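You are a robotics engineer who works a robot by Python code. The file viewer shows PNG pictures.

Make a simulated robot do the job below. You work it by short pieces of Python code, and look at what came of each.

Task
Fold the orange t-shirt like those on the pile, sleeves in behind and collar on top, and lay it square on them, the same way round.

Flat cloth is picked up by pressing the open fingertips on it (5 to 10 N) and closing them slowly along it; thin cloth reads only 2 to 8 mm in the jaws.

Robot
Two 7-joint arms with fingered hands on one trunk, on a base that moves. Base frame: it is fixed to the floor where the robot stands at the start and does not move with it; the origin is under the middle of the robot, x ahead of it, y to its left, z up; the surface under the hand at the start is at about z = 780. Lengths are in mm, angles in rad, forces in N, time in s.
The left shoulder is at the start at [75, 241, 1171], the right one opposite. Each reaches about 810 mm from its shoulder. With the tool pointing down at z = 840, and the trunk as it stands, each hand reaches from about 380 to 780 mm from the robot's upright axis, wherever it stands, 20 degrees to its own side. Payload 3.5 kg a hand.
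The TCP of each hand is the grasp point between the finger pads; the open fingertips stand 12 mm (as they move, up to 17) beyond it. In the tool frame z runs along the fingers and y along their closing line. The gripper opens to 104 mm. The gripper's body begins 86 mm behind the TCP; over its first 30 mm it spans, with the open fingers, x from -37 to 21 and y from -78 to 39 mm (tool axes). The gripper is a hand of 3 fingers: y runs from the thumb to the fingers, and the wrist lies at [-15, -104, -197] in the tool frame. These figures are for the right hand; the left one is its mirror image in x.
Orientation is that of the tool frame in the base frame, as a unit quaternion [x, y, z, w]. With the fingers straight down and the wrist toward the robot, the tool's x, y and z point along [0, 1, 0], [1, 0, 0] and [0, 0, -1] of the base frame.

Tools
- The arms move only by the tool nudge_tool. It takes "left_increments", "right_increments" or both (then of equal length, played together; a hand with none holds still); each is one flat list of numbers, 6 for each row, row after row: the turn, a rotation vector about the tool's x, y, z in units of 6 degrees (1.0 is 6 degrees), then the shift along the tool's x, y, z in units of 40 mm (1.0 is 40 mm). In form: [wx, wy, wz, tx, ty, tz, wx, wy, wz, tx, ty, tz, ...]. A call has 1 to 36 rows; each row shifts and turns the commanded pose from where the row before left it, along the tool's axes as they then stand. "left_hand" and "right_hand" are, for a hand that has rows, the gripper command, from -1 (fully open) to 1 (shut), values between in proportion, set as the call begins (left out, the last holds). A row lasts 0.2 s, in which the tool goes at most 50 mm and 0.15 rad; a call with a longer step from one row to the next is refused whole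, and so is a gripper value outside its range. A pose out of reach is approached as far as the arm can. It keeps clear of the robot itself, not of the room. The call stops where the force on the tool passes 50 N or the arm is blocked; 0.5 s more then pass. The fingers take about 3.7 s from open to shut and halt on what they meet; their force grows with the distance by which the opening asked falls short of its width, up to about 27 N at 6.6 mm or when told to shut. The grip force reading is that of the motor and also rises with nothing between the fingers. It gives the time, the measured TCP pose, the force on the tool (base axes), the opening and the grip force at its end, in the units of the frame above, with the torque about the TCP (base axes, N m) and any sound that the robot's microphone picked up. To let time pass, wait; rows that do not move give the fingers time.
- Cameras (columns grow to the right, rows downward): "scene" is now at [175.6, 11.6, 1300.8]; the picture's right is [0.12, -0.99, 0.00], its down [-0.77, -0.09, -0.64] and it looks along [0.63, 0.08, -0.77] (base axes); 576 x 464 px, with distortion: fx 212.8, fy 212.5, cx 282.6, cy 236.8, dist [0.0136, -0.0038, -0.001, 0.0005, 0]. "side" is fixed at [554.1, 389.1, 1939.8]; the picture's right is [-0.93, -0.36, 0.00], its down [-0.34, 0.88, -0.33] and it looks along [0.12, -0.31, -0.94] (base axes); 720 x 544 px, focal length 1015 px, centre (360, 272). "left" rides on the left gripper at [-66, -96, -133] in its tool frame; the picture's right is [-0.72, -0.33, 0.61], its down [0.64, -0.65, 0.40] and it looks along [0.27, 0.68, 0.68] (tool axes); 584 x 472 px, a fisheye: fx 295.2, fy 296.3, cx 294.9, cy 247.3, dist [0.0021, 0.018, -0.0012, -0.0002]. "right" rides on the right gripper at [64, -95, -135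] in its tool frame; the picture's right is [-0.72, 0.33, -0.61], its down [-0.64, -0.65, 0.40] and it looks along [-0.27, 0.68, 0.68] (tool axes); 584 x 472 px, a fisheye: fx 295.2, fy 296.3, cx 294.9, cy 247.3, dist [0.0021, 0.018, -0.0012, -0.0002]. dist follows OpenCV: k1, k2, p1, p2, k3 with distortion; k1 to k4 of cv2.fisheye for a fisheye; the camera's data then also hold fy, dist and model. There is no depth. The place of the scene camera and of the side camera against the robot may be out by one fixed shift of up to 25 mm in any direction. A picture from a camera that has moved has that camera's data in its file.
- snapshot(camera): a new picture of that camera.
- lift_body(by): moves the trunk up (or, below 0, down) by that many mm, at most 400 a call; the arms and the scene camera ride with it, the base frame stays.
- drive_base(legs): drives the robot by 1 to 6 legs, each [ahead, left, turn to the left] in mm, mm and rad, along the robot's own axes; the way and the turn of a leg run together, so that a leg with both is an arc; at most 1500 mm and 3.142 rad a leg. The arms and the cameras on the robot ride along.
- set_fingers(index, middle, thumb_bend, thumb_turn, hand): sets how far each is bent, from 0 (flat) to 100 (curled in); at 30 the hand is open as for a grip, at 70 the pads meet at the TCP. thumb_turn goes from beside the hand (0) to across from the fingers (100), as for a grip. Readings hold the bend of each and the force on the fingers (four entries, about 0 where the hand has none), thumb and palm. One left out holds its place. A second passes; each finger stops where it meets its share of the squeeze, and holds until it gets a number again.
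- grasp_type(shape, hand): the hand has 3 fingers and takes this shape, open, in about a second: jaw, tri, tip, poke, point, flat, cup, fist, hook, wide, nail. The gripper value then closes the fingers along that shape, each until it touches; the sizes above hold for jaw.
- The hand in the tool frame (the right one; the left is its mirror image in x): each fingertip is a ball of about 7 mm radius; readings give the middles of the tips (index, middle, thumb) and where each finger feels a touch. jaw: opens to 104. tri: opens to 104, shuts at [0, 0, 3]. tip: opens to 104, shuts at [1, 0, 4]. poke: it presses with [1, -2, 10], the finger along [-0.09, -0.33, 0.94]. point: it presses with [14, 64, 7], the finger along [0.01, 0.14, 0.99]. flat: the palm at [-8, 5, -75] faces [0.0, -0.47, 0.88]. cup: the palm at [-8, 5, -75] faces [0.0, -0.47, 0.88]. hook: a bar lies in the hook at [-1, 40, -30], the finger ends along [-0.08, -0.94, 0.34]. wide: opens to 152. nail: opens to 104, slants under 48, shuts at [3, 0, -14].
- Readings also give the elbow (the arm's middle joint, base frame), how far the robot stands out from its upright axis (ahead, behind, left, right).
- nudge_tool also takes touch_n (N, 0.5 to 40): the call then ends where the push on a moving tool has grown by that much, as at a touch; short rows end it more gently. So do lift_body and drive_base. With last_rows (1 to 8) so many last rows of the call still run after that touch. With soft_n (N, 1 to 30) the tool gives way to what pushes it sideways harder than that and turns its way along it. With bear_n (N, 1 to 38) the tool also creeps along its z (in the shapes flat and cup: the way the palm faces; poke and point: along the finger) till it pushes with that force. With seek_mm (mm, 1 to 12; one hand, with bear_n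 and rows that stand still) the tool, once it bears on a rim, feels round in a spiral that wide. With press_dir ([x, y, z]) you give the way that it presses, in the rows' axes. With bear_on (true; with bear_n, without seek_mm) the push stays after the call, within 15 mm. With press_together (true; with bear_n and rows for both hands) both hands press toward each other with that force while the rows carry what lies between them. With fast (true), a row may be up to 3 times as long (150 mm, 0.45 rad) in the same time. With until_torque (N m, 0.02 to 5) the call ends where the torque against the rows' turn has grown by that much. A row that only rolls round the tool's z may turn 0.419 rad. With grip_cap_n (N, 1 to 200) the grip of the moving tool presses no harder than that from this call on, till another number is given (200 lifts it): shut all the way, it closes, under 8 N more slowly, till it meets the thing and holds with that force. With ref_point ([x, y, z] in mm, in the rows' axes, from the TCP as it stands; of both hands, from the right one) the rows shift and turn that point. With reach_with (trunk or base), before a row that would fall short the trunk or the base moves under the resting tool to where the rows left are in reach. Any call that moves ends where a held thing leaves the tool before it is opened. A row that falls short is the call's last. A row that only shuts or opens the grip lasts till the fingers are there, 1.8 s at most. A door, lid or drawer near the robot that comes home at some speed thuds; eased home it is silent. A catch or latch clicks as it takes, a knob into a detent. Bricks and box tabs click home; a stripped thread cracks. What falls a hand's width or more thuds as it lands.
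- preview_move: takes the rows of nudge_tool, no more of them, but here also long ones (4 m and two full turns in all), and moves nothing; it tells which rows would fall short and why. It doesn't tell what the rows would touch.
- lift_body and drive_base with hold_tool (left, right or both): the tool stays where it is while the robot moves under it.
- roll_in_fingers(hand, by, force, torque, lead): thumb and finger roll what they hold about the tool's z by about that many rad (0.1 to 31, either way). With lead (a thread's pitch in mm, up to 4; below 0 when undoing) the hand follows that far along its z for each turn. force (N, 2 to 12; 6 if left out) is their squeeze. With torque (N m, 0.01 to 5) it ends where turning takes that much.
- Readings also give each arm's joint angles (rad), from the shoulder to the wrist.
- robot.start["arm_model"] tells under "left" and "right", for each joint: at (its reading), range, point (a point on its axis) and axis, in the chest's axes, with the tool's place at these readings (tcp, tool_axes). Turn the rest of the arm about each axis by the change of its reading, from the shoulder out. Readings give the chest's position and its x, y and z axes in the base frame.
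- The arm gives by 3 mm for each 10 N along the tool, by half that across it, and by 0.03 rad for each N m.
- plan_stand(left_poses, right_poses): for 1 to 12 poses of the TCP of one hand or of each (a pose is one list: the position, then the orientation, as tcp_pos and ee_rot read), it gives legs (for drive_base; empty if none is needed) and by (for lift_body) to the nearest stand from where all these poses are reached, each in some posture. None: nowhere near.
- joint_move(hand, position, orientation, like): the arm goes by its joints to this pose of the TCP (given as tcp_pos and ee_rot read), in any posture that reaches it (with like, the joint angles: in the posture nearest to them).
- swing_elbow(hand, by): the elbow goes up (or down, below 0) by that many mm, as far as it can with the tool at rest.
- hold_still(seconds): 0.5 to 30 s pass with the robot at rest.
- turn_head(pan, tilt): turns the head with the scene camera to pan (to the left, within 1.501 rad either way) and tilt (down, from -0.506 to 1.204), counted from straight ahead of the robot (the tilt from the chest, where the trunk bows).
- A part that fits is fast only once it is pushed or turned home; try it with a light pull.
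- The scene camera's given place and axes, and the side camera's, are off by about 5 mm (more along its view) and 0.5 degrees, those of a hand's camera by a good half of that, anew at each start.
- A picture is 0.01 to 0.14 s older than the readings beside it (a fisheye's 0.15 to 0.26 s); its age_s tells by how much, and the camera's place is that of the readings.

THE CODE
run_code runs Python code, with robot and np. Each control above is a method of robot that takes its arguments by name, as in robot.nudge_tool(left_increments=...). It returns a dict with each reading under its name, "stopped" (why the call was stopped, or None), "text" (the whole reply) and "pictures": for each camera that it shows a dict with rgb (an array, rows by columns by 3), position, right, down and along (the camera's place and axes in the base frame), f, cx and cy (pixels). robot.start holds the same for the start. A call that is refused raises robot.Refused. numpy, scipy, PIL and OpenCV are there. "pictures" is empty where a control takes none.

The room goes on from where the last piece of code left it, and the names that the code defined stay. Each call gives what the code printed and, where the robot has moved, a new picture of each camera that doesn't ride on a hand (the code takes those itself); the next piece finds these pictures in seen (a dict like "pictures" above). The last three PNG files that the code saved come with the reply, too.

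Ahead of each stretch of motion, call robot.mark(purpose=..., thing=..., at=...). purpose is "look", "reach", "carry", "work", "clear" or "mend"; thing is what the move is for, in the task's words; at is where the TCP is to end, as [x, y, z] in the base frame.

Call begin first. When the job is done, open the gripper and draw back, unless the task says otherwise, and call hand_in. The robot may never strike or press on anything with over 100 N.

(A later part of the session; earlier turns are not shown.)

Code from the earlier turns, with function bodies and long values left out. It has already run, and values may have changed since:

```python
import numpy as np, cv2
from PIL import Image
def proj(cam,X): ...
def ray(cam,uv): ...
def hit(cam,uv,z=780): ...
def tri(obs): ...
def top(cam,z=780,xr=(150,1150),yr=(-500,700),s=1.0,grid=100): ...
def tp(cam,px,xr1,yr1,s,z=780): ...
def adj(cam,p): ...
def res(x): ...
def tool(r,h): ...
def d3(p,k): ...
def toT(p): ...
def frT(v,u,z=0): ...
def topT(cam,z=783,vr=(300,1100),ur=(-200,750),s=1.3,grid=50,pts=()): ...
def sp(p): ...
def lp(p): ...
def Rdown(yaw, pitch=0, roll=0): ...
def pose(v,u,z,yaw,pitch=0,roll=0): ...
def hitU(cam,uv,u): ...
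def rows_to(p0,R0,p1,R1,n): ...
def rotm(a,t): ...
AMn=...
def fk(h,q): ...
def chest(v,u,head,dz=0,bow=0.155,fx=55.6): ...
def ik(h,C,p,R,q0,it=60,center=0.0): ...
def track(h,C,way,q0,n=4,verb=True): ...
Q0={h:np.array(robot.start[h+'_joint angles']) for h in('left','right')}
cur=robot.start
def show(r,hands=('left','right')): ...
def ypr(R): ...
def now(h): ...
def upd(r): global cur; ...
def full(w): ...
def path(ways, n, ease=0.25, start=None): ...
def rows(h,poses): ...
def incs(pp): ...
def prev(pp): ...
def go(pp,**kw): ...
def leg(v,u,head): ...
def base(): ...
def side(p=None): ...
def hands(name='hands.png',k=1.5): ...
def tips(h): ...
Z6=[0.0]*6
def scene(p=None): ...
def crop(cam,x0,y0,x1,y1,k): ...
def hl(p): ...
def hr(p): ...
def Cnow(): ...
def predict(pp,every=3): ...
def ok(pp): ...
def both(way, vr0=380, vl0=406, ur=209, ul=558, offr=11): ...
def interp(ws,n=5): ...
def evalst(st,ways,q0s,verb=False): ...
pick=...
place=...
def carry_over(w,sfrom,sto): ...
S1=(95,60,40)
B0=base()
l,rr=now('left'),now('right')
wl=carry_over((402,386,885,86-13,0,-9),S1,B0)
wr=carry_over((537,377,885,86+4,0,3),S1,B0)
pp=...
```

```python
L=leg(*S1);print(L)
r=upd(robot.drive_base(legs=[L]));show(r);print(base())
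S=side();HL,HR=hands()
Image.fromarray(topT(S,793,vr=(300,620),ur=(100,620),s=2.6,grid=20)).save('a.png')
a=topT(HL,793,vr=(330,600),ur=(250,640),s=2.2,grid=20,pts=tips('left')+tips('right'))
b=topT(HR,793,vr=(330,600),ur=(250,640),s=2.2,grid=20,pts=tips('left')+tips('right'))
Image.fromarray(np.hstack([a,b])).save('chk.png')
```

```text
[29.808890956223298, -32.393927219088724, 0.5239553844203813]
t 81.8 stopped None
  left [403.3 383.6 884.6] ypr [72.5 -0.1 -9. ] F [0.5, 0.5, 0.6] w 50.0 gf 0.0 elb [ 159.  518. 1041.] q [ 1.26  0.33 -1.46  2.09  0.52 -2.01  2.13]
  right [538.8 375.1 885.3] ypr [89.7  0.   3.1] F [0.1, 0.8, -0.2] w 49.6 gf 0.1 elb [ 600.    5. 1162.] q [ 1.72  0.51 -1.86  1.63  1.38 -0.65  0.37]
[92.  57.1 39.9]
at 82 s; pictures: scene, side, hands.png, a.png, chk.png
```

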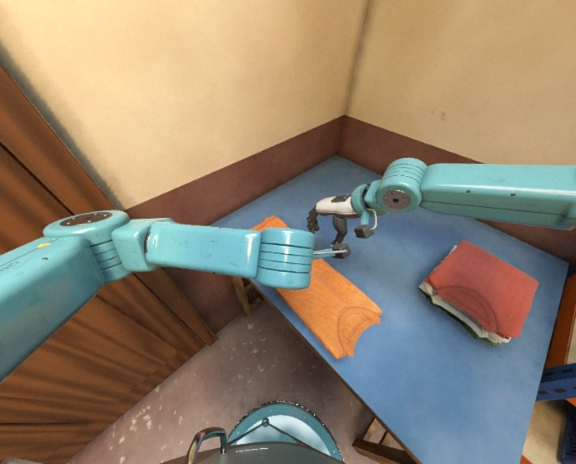

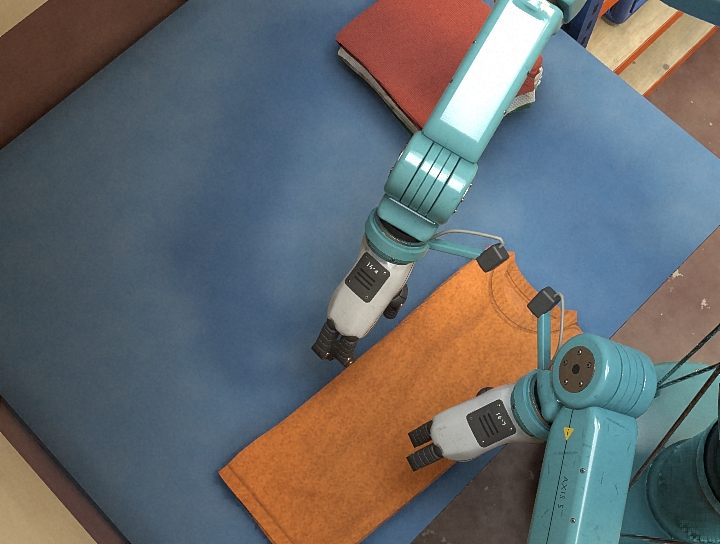

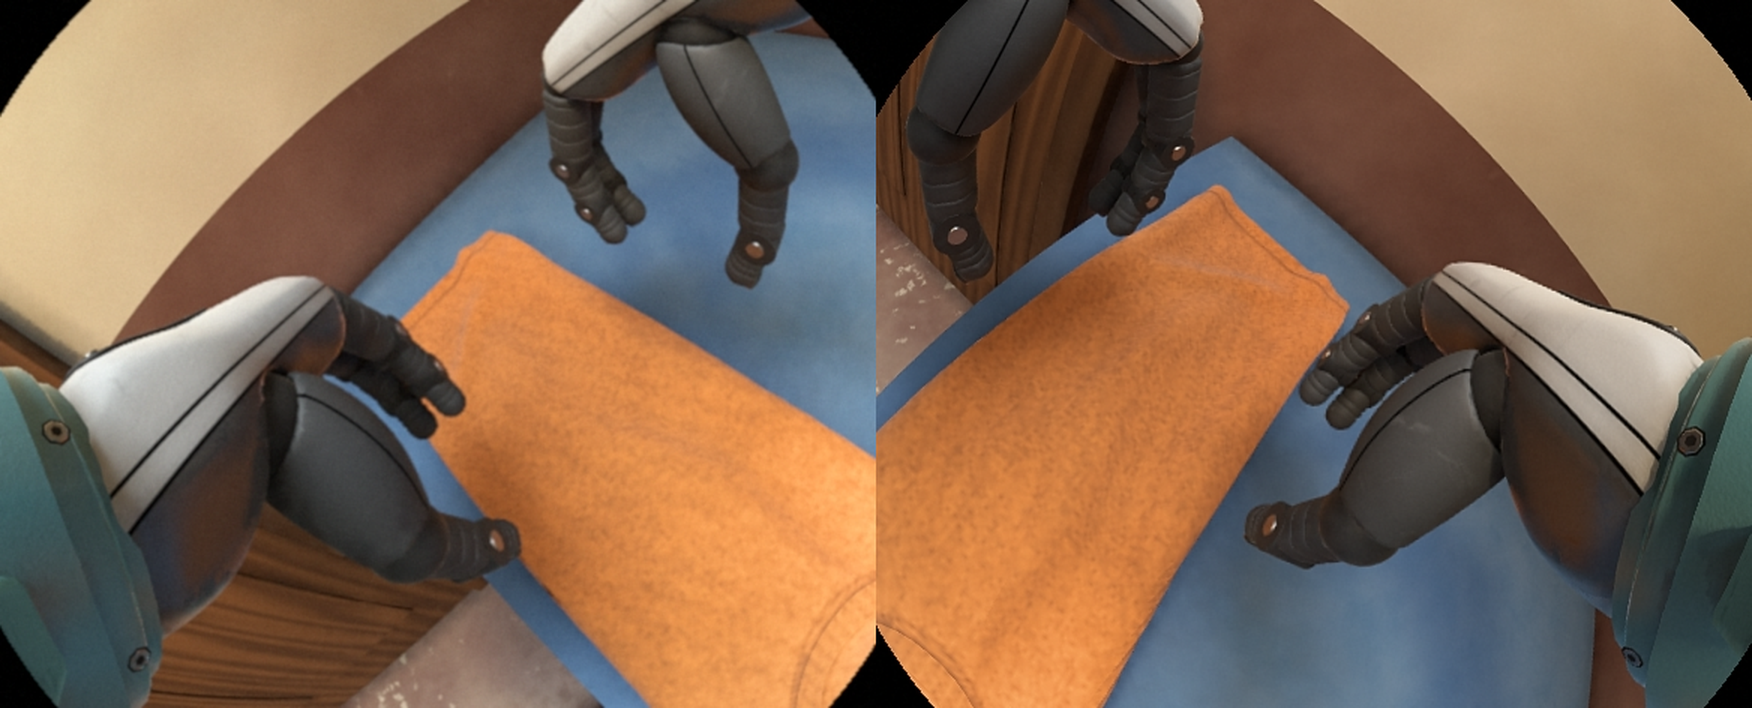

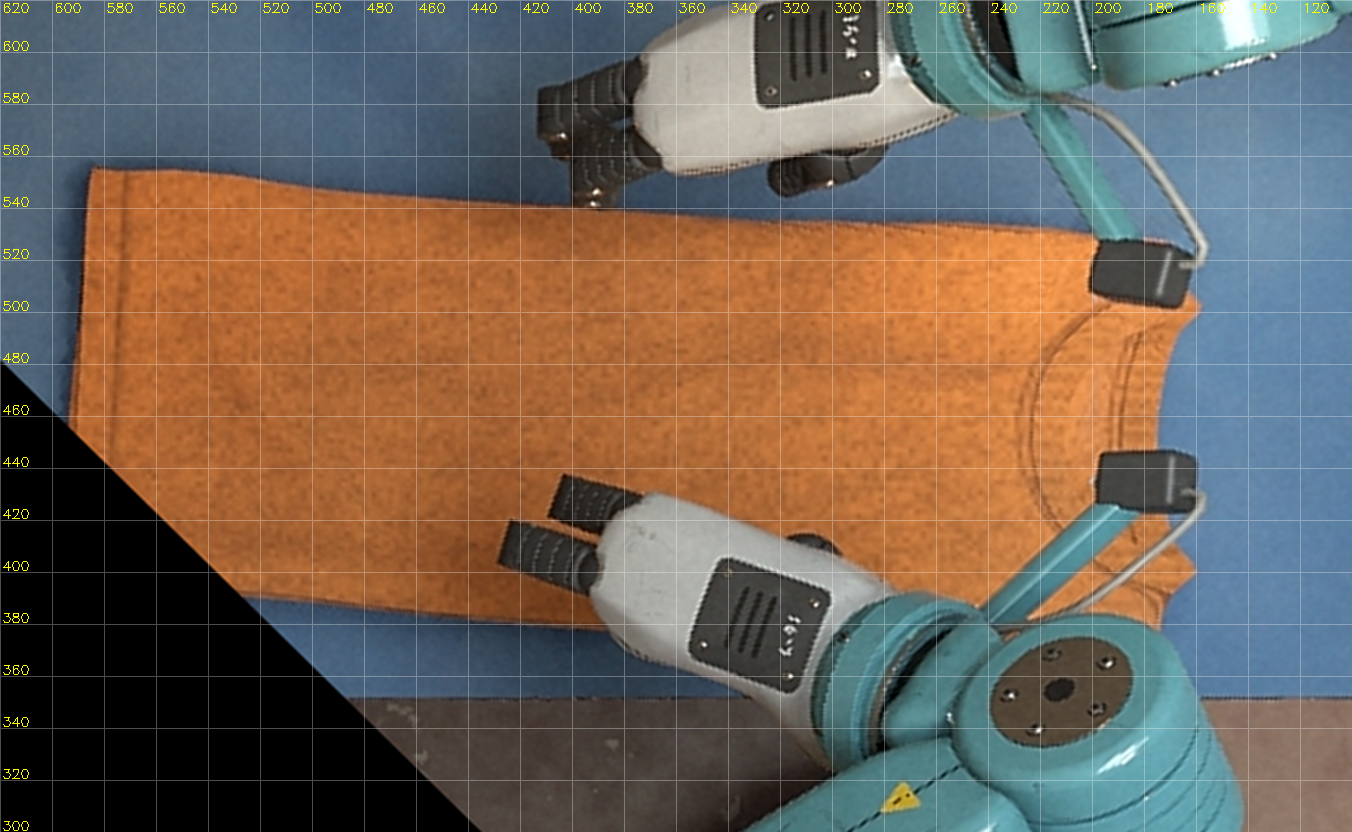

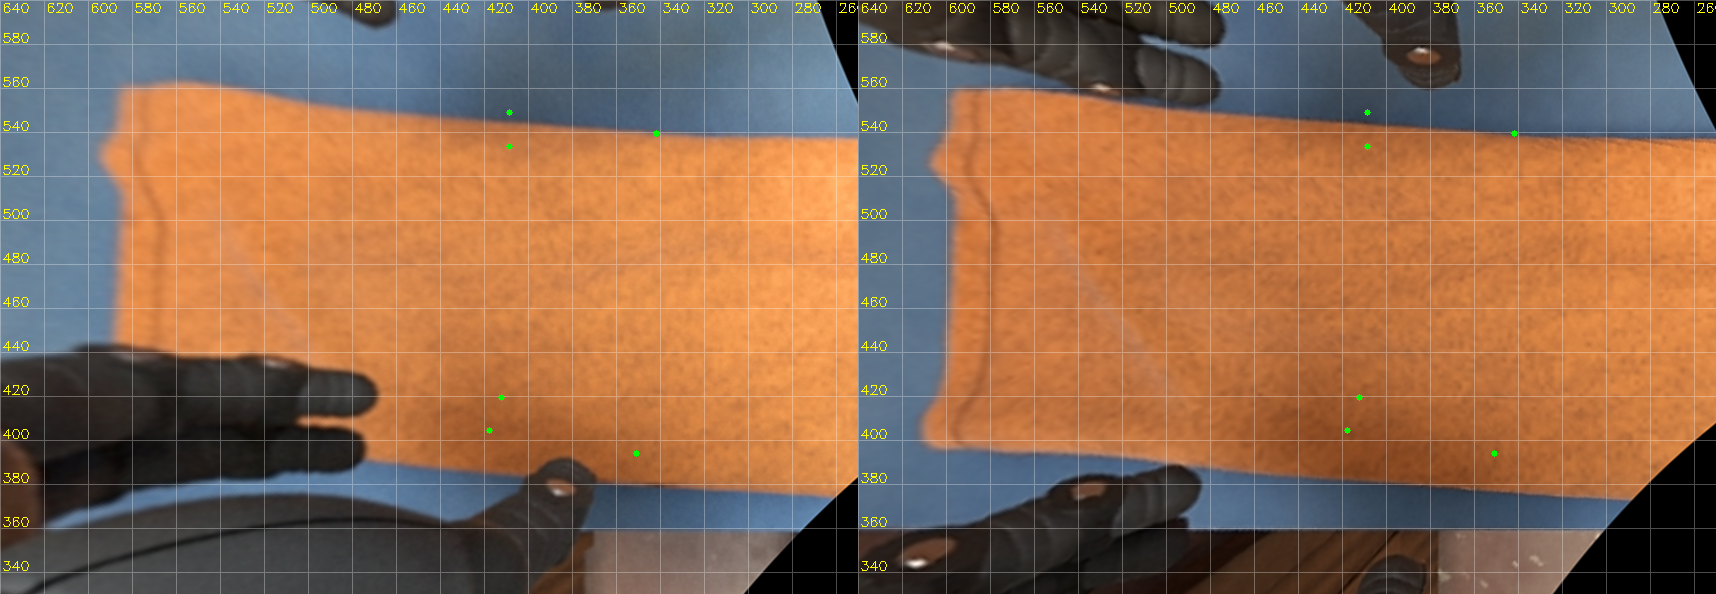

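```python
pp=path({'left':[(402,389,840,75,0,-7),(401.5,390,806,75,0,-7)],'right':[(525,382,840,89,0,2),(522,383,806,89,0,2)]},7)
prev(pp)
if ok(pp):
    r=go(pp)
    r=upd(robot.nudge_tool(left_increments=Z6*5,right_increments=Z6*5,bear_n=7));show(r)
    print([t.round(0) for t in tips('left')+tips('right')])
    HL,HR=hands()
```

```text
left_increments max step 14.0 mm 1.3 deg
right_increments max step 14.2 mm 0.5 deg
every row is in reach
t 83.6 stopped None
  left [401.9 390.  805.6] ypr [75.2  0.2 -7.1] F [0.4, 0.3, 1.0] w 50.0 gf 0.0 elb [ 165.  514. 1043.] q [ 1.3   0.31 -1.73  1.93  0.52 -1.81  2.3 ]
  right [522.  383.  805.5] ypr [89.1 -0.   1.8] F [-0.7, 0.6, 1.0] w 49.6 gf 0.0 elb [ 588.   27. 1115.] q [ 1.56  0.43 -1.91  1.54  1.12 -0.56  0.52]
t 85.0 stopped None
  left [401.8 390.  798.9] ypr [75.2  0.2 -7.1] F [0.5, 0.3, 1.4] w 50.0 gf 0.1 elb [ 163.  513. 1040.] q [ 1.28  0.31 -1.74  1.92  0.51 -1.8   2.3 ]
  right [521.3 383.4 798.5] ypr [89.1  0.1  1.8] F [-0.5, 0.3, 1.8] w 50.0 gf 0.1 elb [ 587.   27. 1110.] q [ 1.55  0.42 -1.91  1.52  1.11 -0.55  0.52]
[array([416., 419., 796.]), array([401., 424., 794.]), array([394., 357., 795.]), array([516., 417., 795.]), array([532., 417., 794.]), array([522., 350., 795.])]
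at 85 s; pictures: scene, side, hands.png
```

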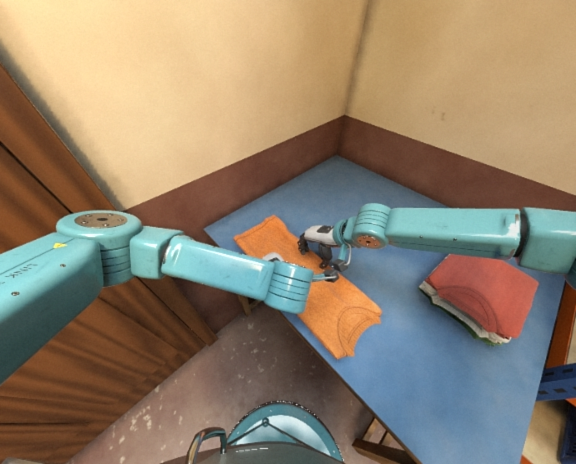

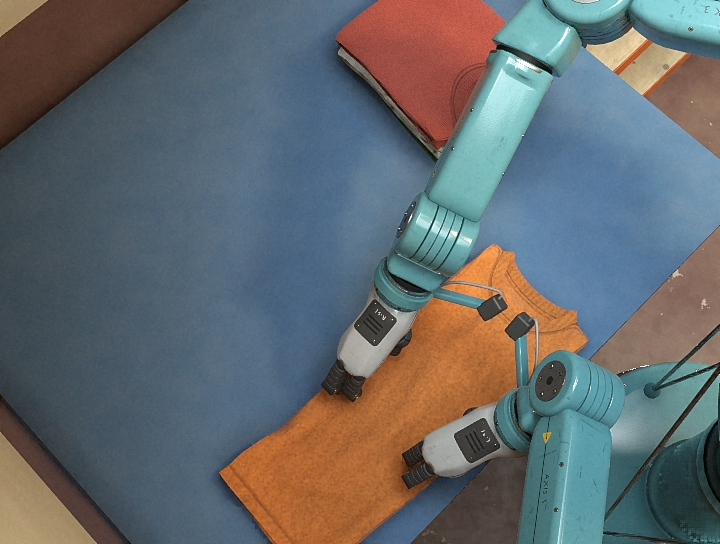

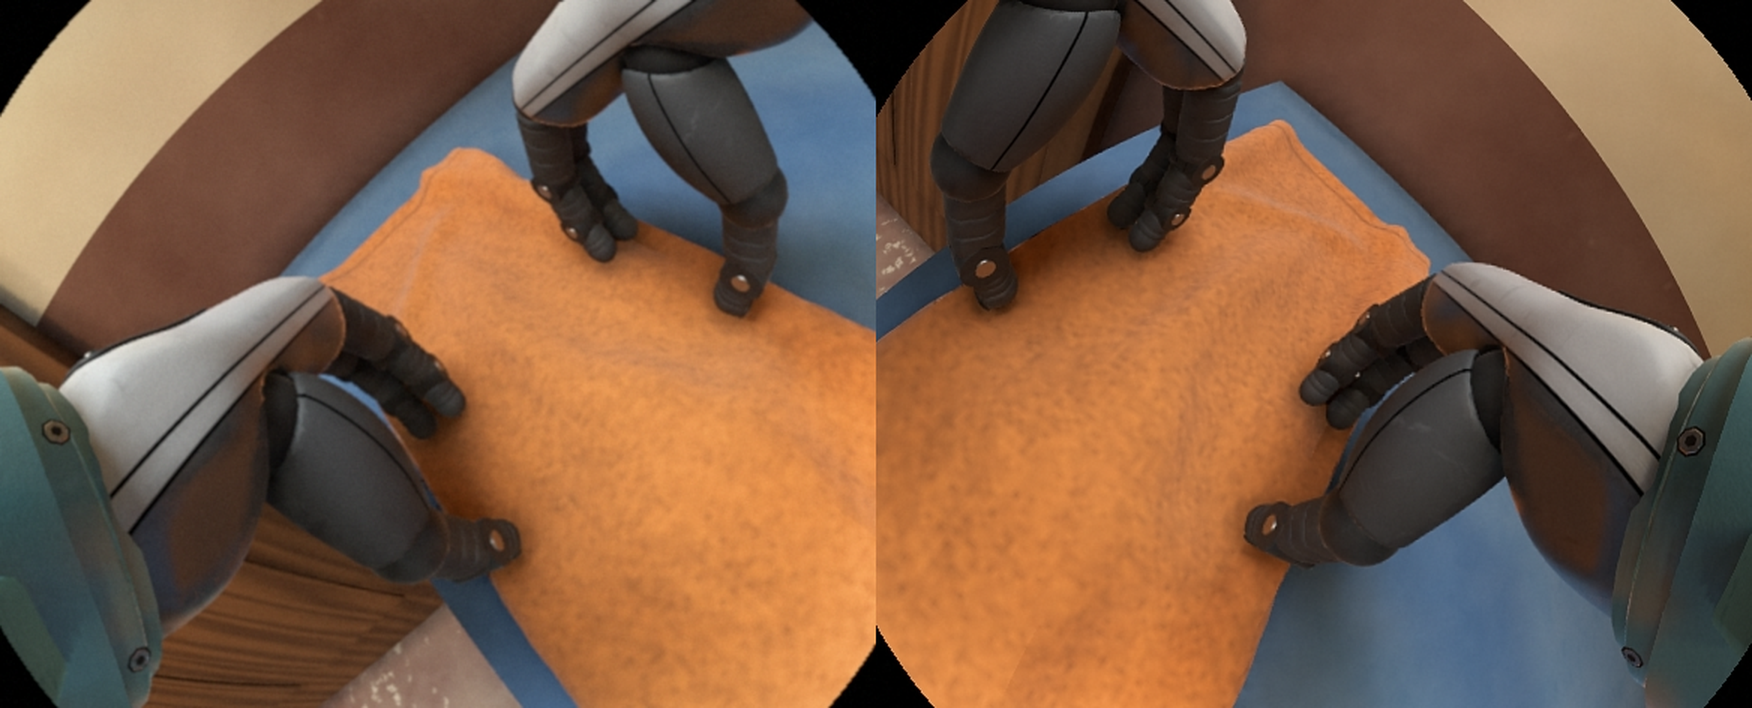

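```python
r=upd(robot.nudge_tool(left_increments=Z6*5,right_increments=Z6*5,bear_n=7));show(r)
if r['left_wrist_force'][2]>4.5 and r['right_wrist_force'][2]>4.5:
    r=upd(robot.nudge_tool(left_increments=Z6*11,right_increments=Z6*11,bear_n=7,left_hand=1,right_hand=1));show(r)
    print(r['left_fingertips'],r['right_fingertips'])
HL,HR=hands()
```

```text
t 86.5 stopped None
  left [402.6 390.2 796. ] ypr [75.2  0.3 -7.1] F [0.6, 0.7, 5.2] w 51.7 gf 0.0 elb [ 164.  512. 1038.] q [ 1.28  0.3  -1.74  1.91  0.5  -1.79  2.3 ]
  right [521.4 383.5 795.5] ypr [89.2  0.3  1.7] F [-2.1, 0.6, 5.9] w 52.0 gf 0.1 elb [ 585.   28. 1108.] q [ 1.54  0.42 -1.91  1.52  1.1  -0.54  0.52]
t 92.2 stopped None
  left [403.2 389.7 793.9] ypr [75.2  0.5 -7. ] F [-0.1, 0.2, 7.3] w 3.1 gf 26.7 elb [ 164.  511. 1037.] q [ 1.27  0.3  -1.74  1.9   0.5  -1.79  2.3 ]
  right [521.  384.5 796.1] ypr [89.2  0.2  2.1] F [-0.8, 2.4, 6.6] w 0.0 gf 27.1 elb [ 585.   29. 1108.] q [ 1.54  0.41 -1.91  1.51  1.12 -0.54  0.51]
[[-5.4, -5.4, 1.2], [11.2, 23.1, 2.4], [5.2, 9.8, -2.2]] [[6.6, 3.0, 3.8], [-11.5, 0.9, 2.7], [1.3, -14.2, 4.2]]
at 92 s; pictures: scene, side, hands.png
```

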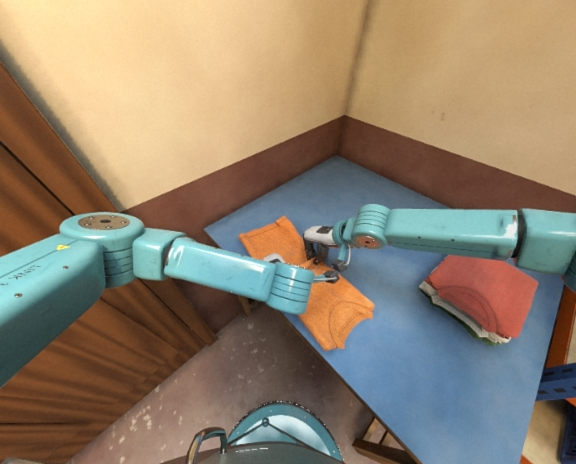

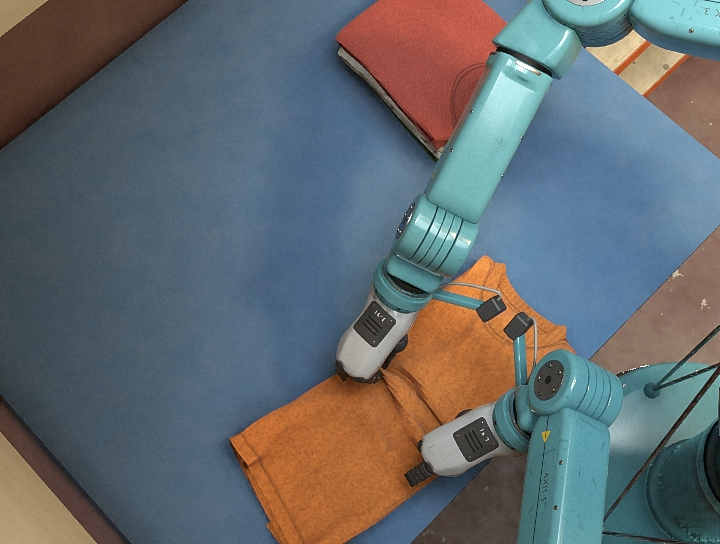

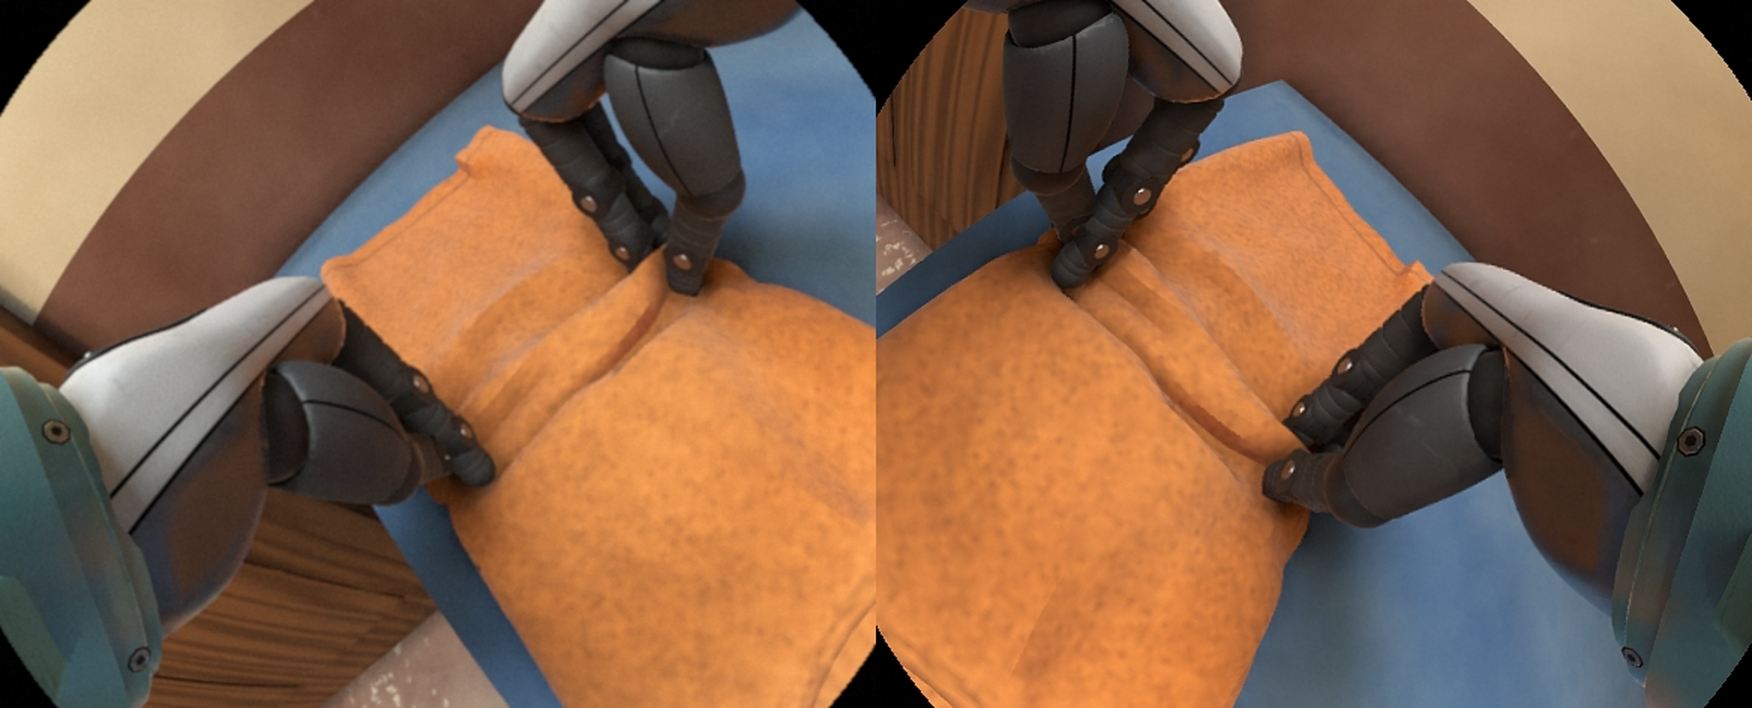

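```python
robot.mark(purpose='carry',thing='orange t-shirt: fold in half and lay on the pile',at=[float(a) for a in frT(825,-22,860)])
l,rr=now('left'),now('right')
pp=path({'left':[l+[3,0,60,0,0,0]],'right':[rr+[3,0,58,0,0,0]]},7)
r=go(pp);print(r['left_fingertips'],r['right_fingertips'])
HL,HR=hands(k=1.6);S=side();SC=scene()
Image.fromarray(np.hstack([crop(S,200,230,620,544,2.3)[:720],crop(SC,220,200,400,360,4.5)[:720]])).save('b.png')
```

```text
t 94.0 stopped None
  left [406.5 390.5 851.6] ypr [75.2 -0.1 -7. ] F [0.3, -0.1, -0.3] w 2.4 gf 27.4 elb [ 171.  520. 1062.] q [ 1.36  0.31 -1.64  2.    0.61 -1.9   2.27]
  right [524.8 382.5 850.5] ypr [89.1 -0.1  2. ] F [-0.1, 0.4, -0.4] w 0.0 gf 27.2 elb [ 594.   18. 1138.] q [ 1.64  0.46 -1.86  1.61  1.21 -0.64  0.49]
[[-5.1, -6.2, 1.1], [10.7, 21.7, 2.4], [5.8, 10.5, -2.6]] [[6.6, 3.0, 3.8], [-11.5, 0.9, 2.7], [1.3, -14.2, 4.2]]
at 95 s; pictures: scene, side, hands.png, b.png
```

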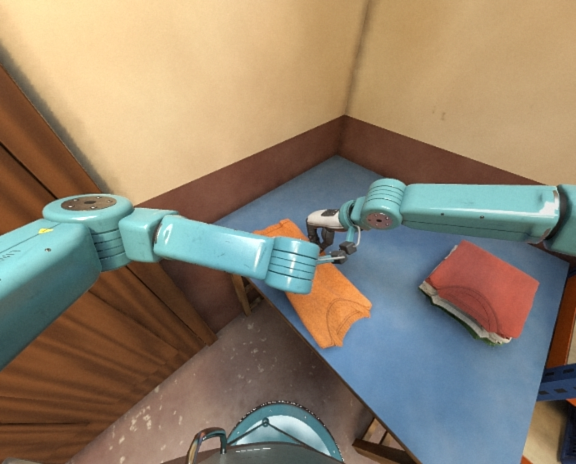

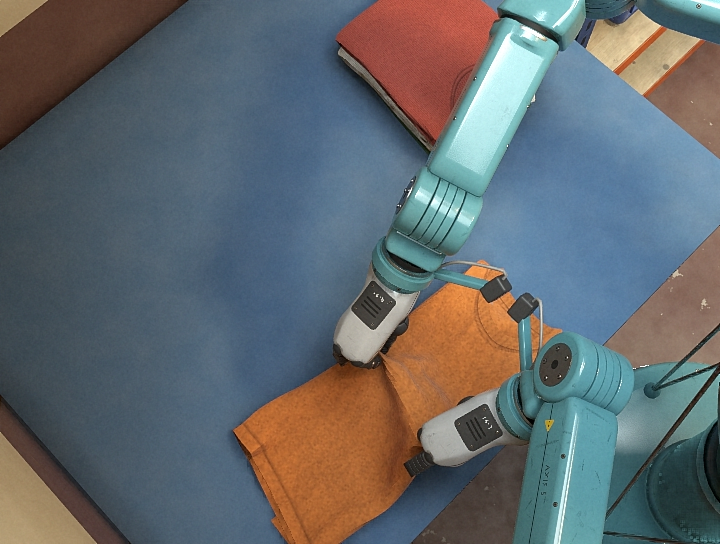

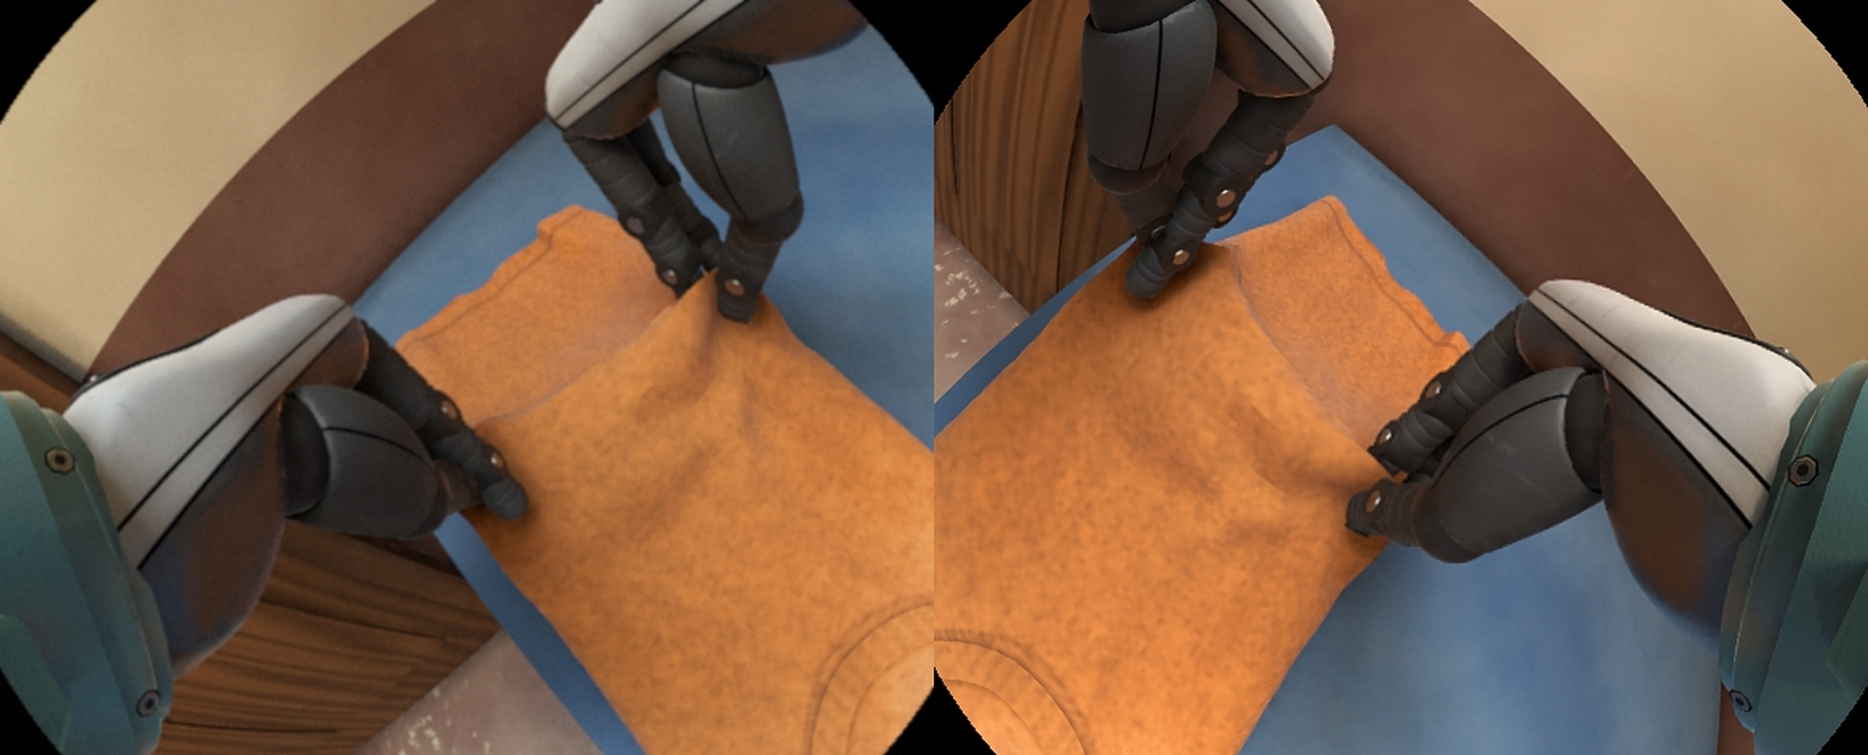

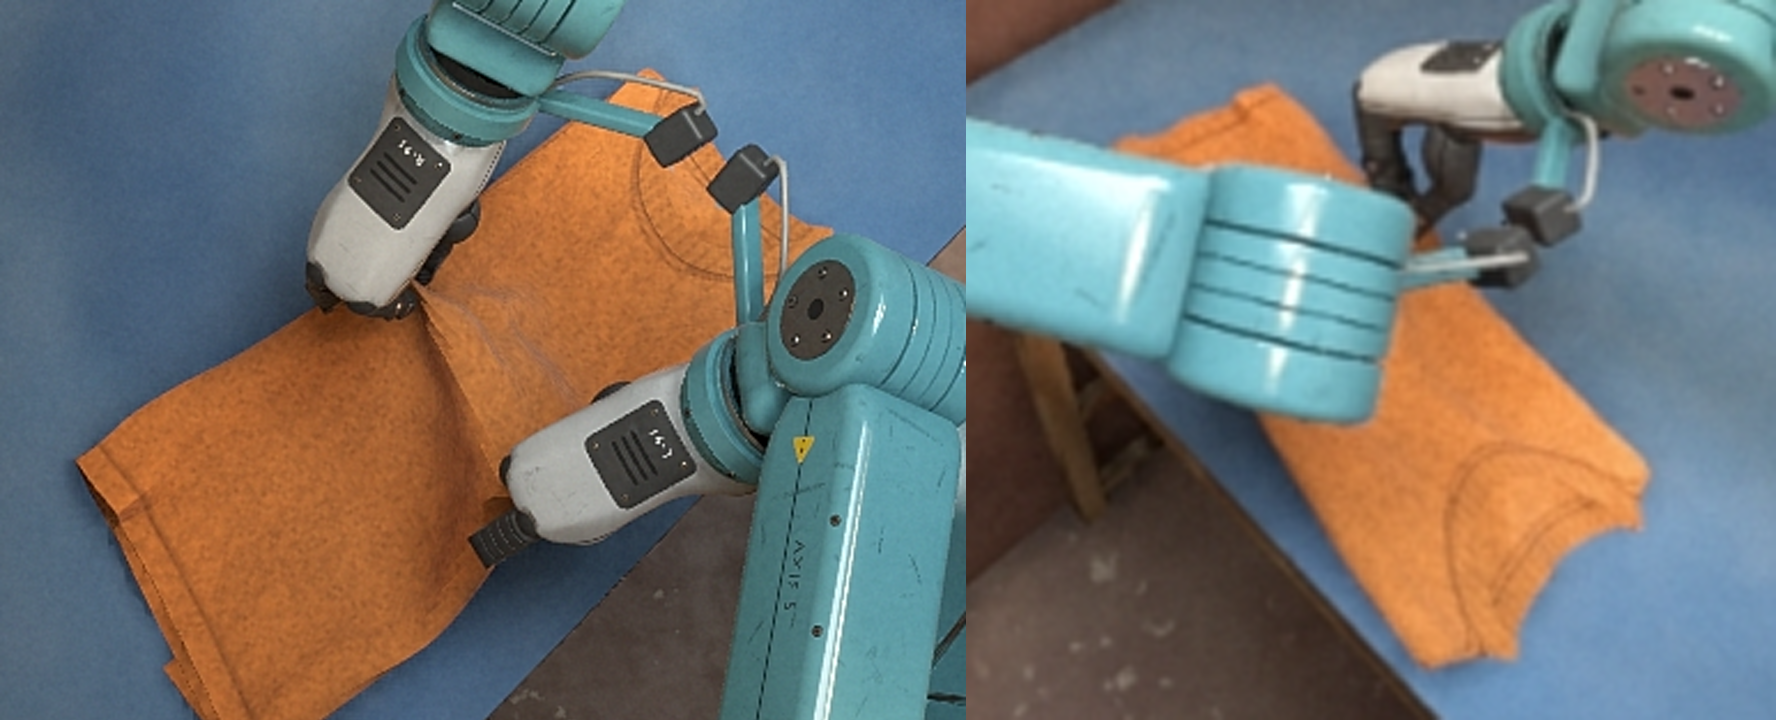

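```python
l,rr=now('left'),now('right')
pp=path({'left':[l+[2,-10,50,0,0,0],l+[6,-20,150,0,0,0]],'right':[rr+[3,1,50,0,0,0],rr+[8,2,151,0,0,0]]},14)
prev(pp);predict(pp,7)
if ok(pp):
    r=go(pp);print(r['left_fingertips'],r['right_fingertips'])
    HL,HR=hands(k=1.6);S=side();SC=scene()
    Image.fromarray(np.hstack([crop(S,200,230,620,544,2.3)[:720],crop(SC,220,180,400,340,4.5)[:720]])).save('b.png')
```

```text
left_increments max step 13.3 mm 0.0 deg
right_increments max step 13.3 mm 0.0 deg
every row is in reach
l [410. 377. 926.  75.  -0.  -7.] e0 elb [ 194.  522. 1121.] u range 57 523 q4,6,7 [ 2.06 -1.98  2.34]
l [ 413.  370. 1002.   75.   -0.   -7.] e0 elb [ 203.  519. 1194.] u range 53 519 q4,6,7 [ 2.06 -1.98  2.37]
r [529. 384. 925.  89.  -0.   2.] e0 elb [ 598.   10. 1179.] u range 3 226 q4,6,7 [ 1.67 -0.75  0.43]
r [ 533.  384. 1001.   89.   -0.    2.] e0 elb [ 597.    4. 1215.] u range 4 226 q4,6,7 [ 1.67 -0.87  0.36]
t 102.1 stopped None
  left [ 411.6  370.4 1001.6] ypr [75.2  0.1 -7. ] F [0.6, 0.2, 0.0] w 2.4 gf 27.0 elb [ 198.  509. 1253.] q [ 2.01  0.22 -1.75  2.06  1.26 -1.77  2.46]
  right [ 532.7  384.8 1001.4] ypr [89.1 -0.1  2. ] F [-0.6, 0.6, -0.5] w 0.0 gf 27.1 elb [ 596.    4. 1216.] q [ 1.9   0.51 -1.72  1.66  1.54 -0.87  0.35]
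[[-5.1, -6.2, 1.1], [10.7, 21.7, 2.4], [4.8, 12.3, -3.1]] [[6.6, 3.0, 3.8], [-11.5, 0.9, 2.7], [0.7, -12.9, 4.3]]
at 103 s; pictures: scene, side, hands.png, b.png
```

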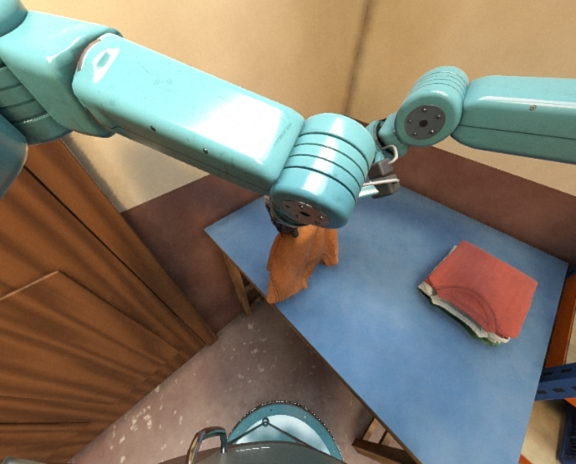

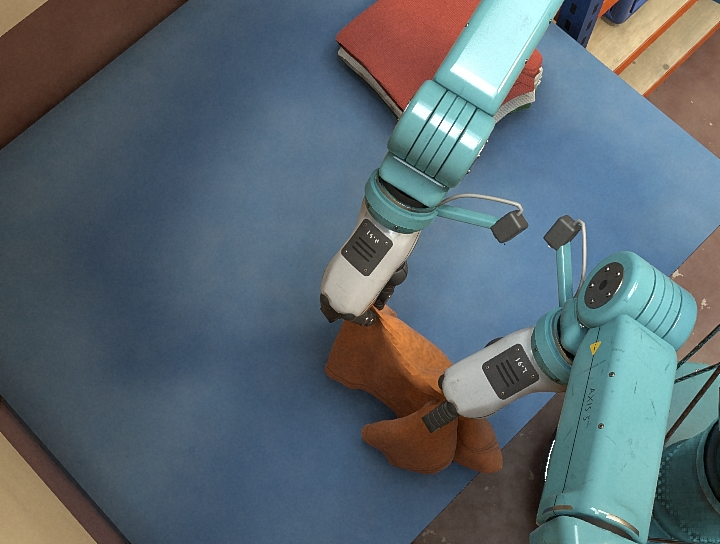

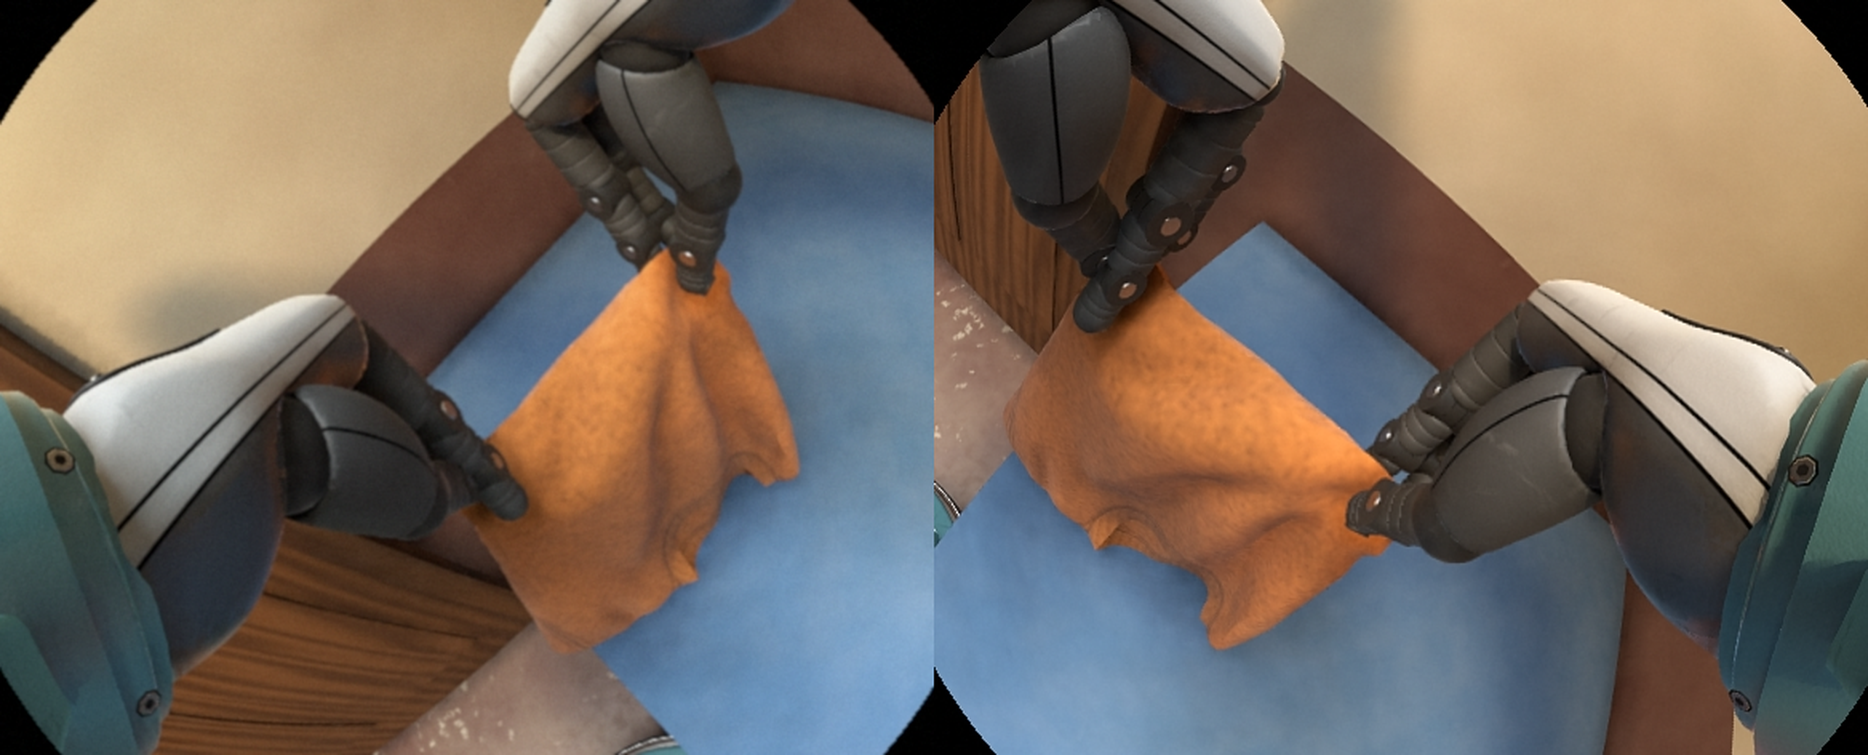

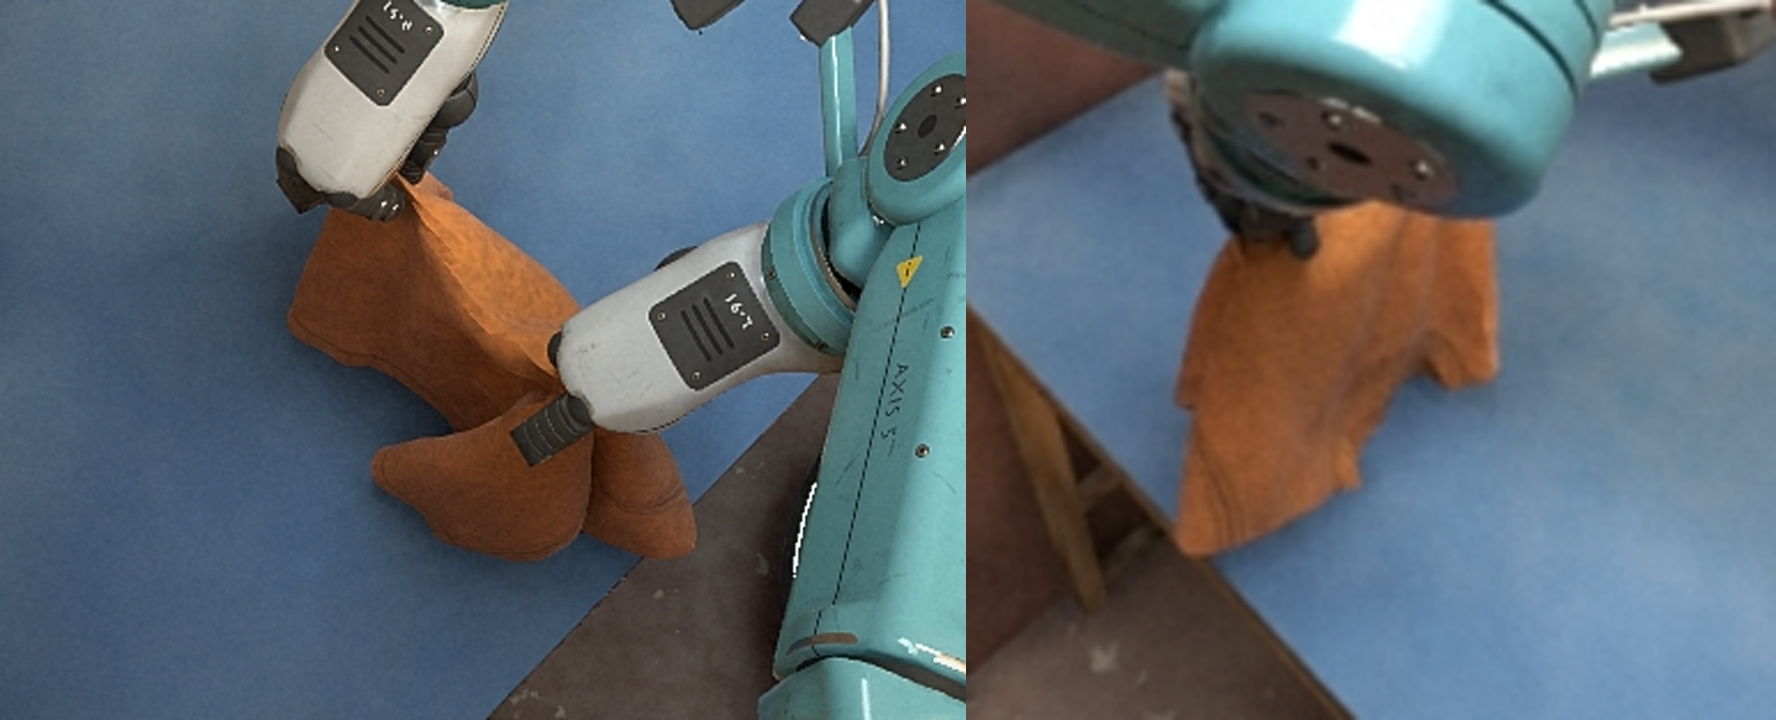

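```python
def hl2(p): return d3(p,1.6)
def hr2(p): return d3((p[0]-934,p[1]),1.6)
def sb(p): return (200+p[0]/2.3,230+p[1]/2.3)
def cb(p,y0=180): return (220+(p[0]-966)/4.5,y0+p[1]/4.5)
for n,o in {'near corner':[(S,sb((690,548))),(SC,cb((1192,552))),(HL,hl2((557,651)))],
 'far corner':[(SC,cb((1495,375))),(HL,hl2((797,474))),(HR,hr2((1222,647)))],
 'near collar tip':[(SC,cb((1355,485))),(HL,hl2((695,580))),(HR,hr2((1098,549)))],
 'far collar tip':[(SC,cb((1450,388))),(HL,hl2((768,485))),(HR,hr2((1203,617)))]}.items():
    X,e=tri(o);print(n,toT(X).round(0),np.round(e,1))
for p in [(290,325),(372,470),(520,560),(440,410)]: print(p,[toT(hit(S,sb(p),z)).round(0).tolist() for z in(790,820)])
Image.fromarray(crop(S,310,290,520,490,6)).save('a.png')
Image.fromarray(np.hstack([crop(HL,270,140,520,420,3.5),crop(HR,30,150,310,430,3.5)])).save('b.png')
```

```text
near corner [340. 360. 806.] [2.3 2.7 1.2]
far corner [554. 320. 798.] [2.9 4.8 5.5]
near collar tip [446. 334. 776.] [0.9 2.9 3.5]
far collar tip [535. 336. 784.] [0.9 3.3 3.6]
(290, 325) [[554.0, 419.0, 790.0], [548.0, 423.0, 820.0]]
(372, 470) [[473.0, 441.0, 790.0], [469.0, 444.0, 820.0]]
(520, 560) [[392.0, 420.0, 790.0], [390.0, 424.0, 820.0]]
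(440, 410) [[471.0, 396.0, 790.0], [467.0, 401.0, 820.0]]
at 103 s; pictures: a.png, b.png
```

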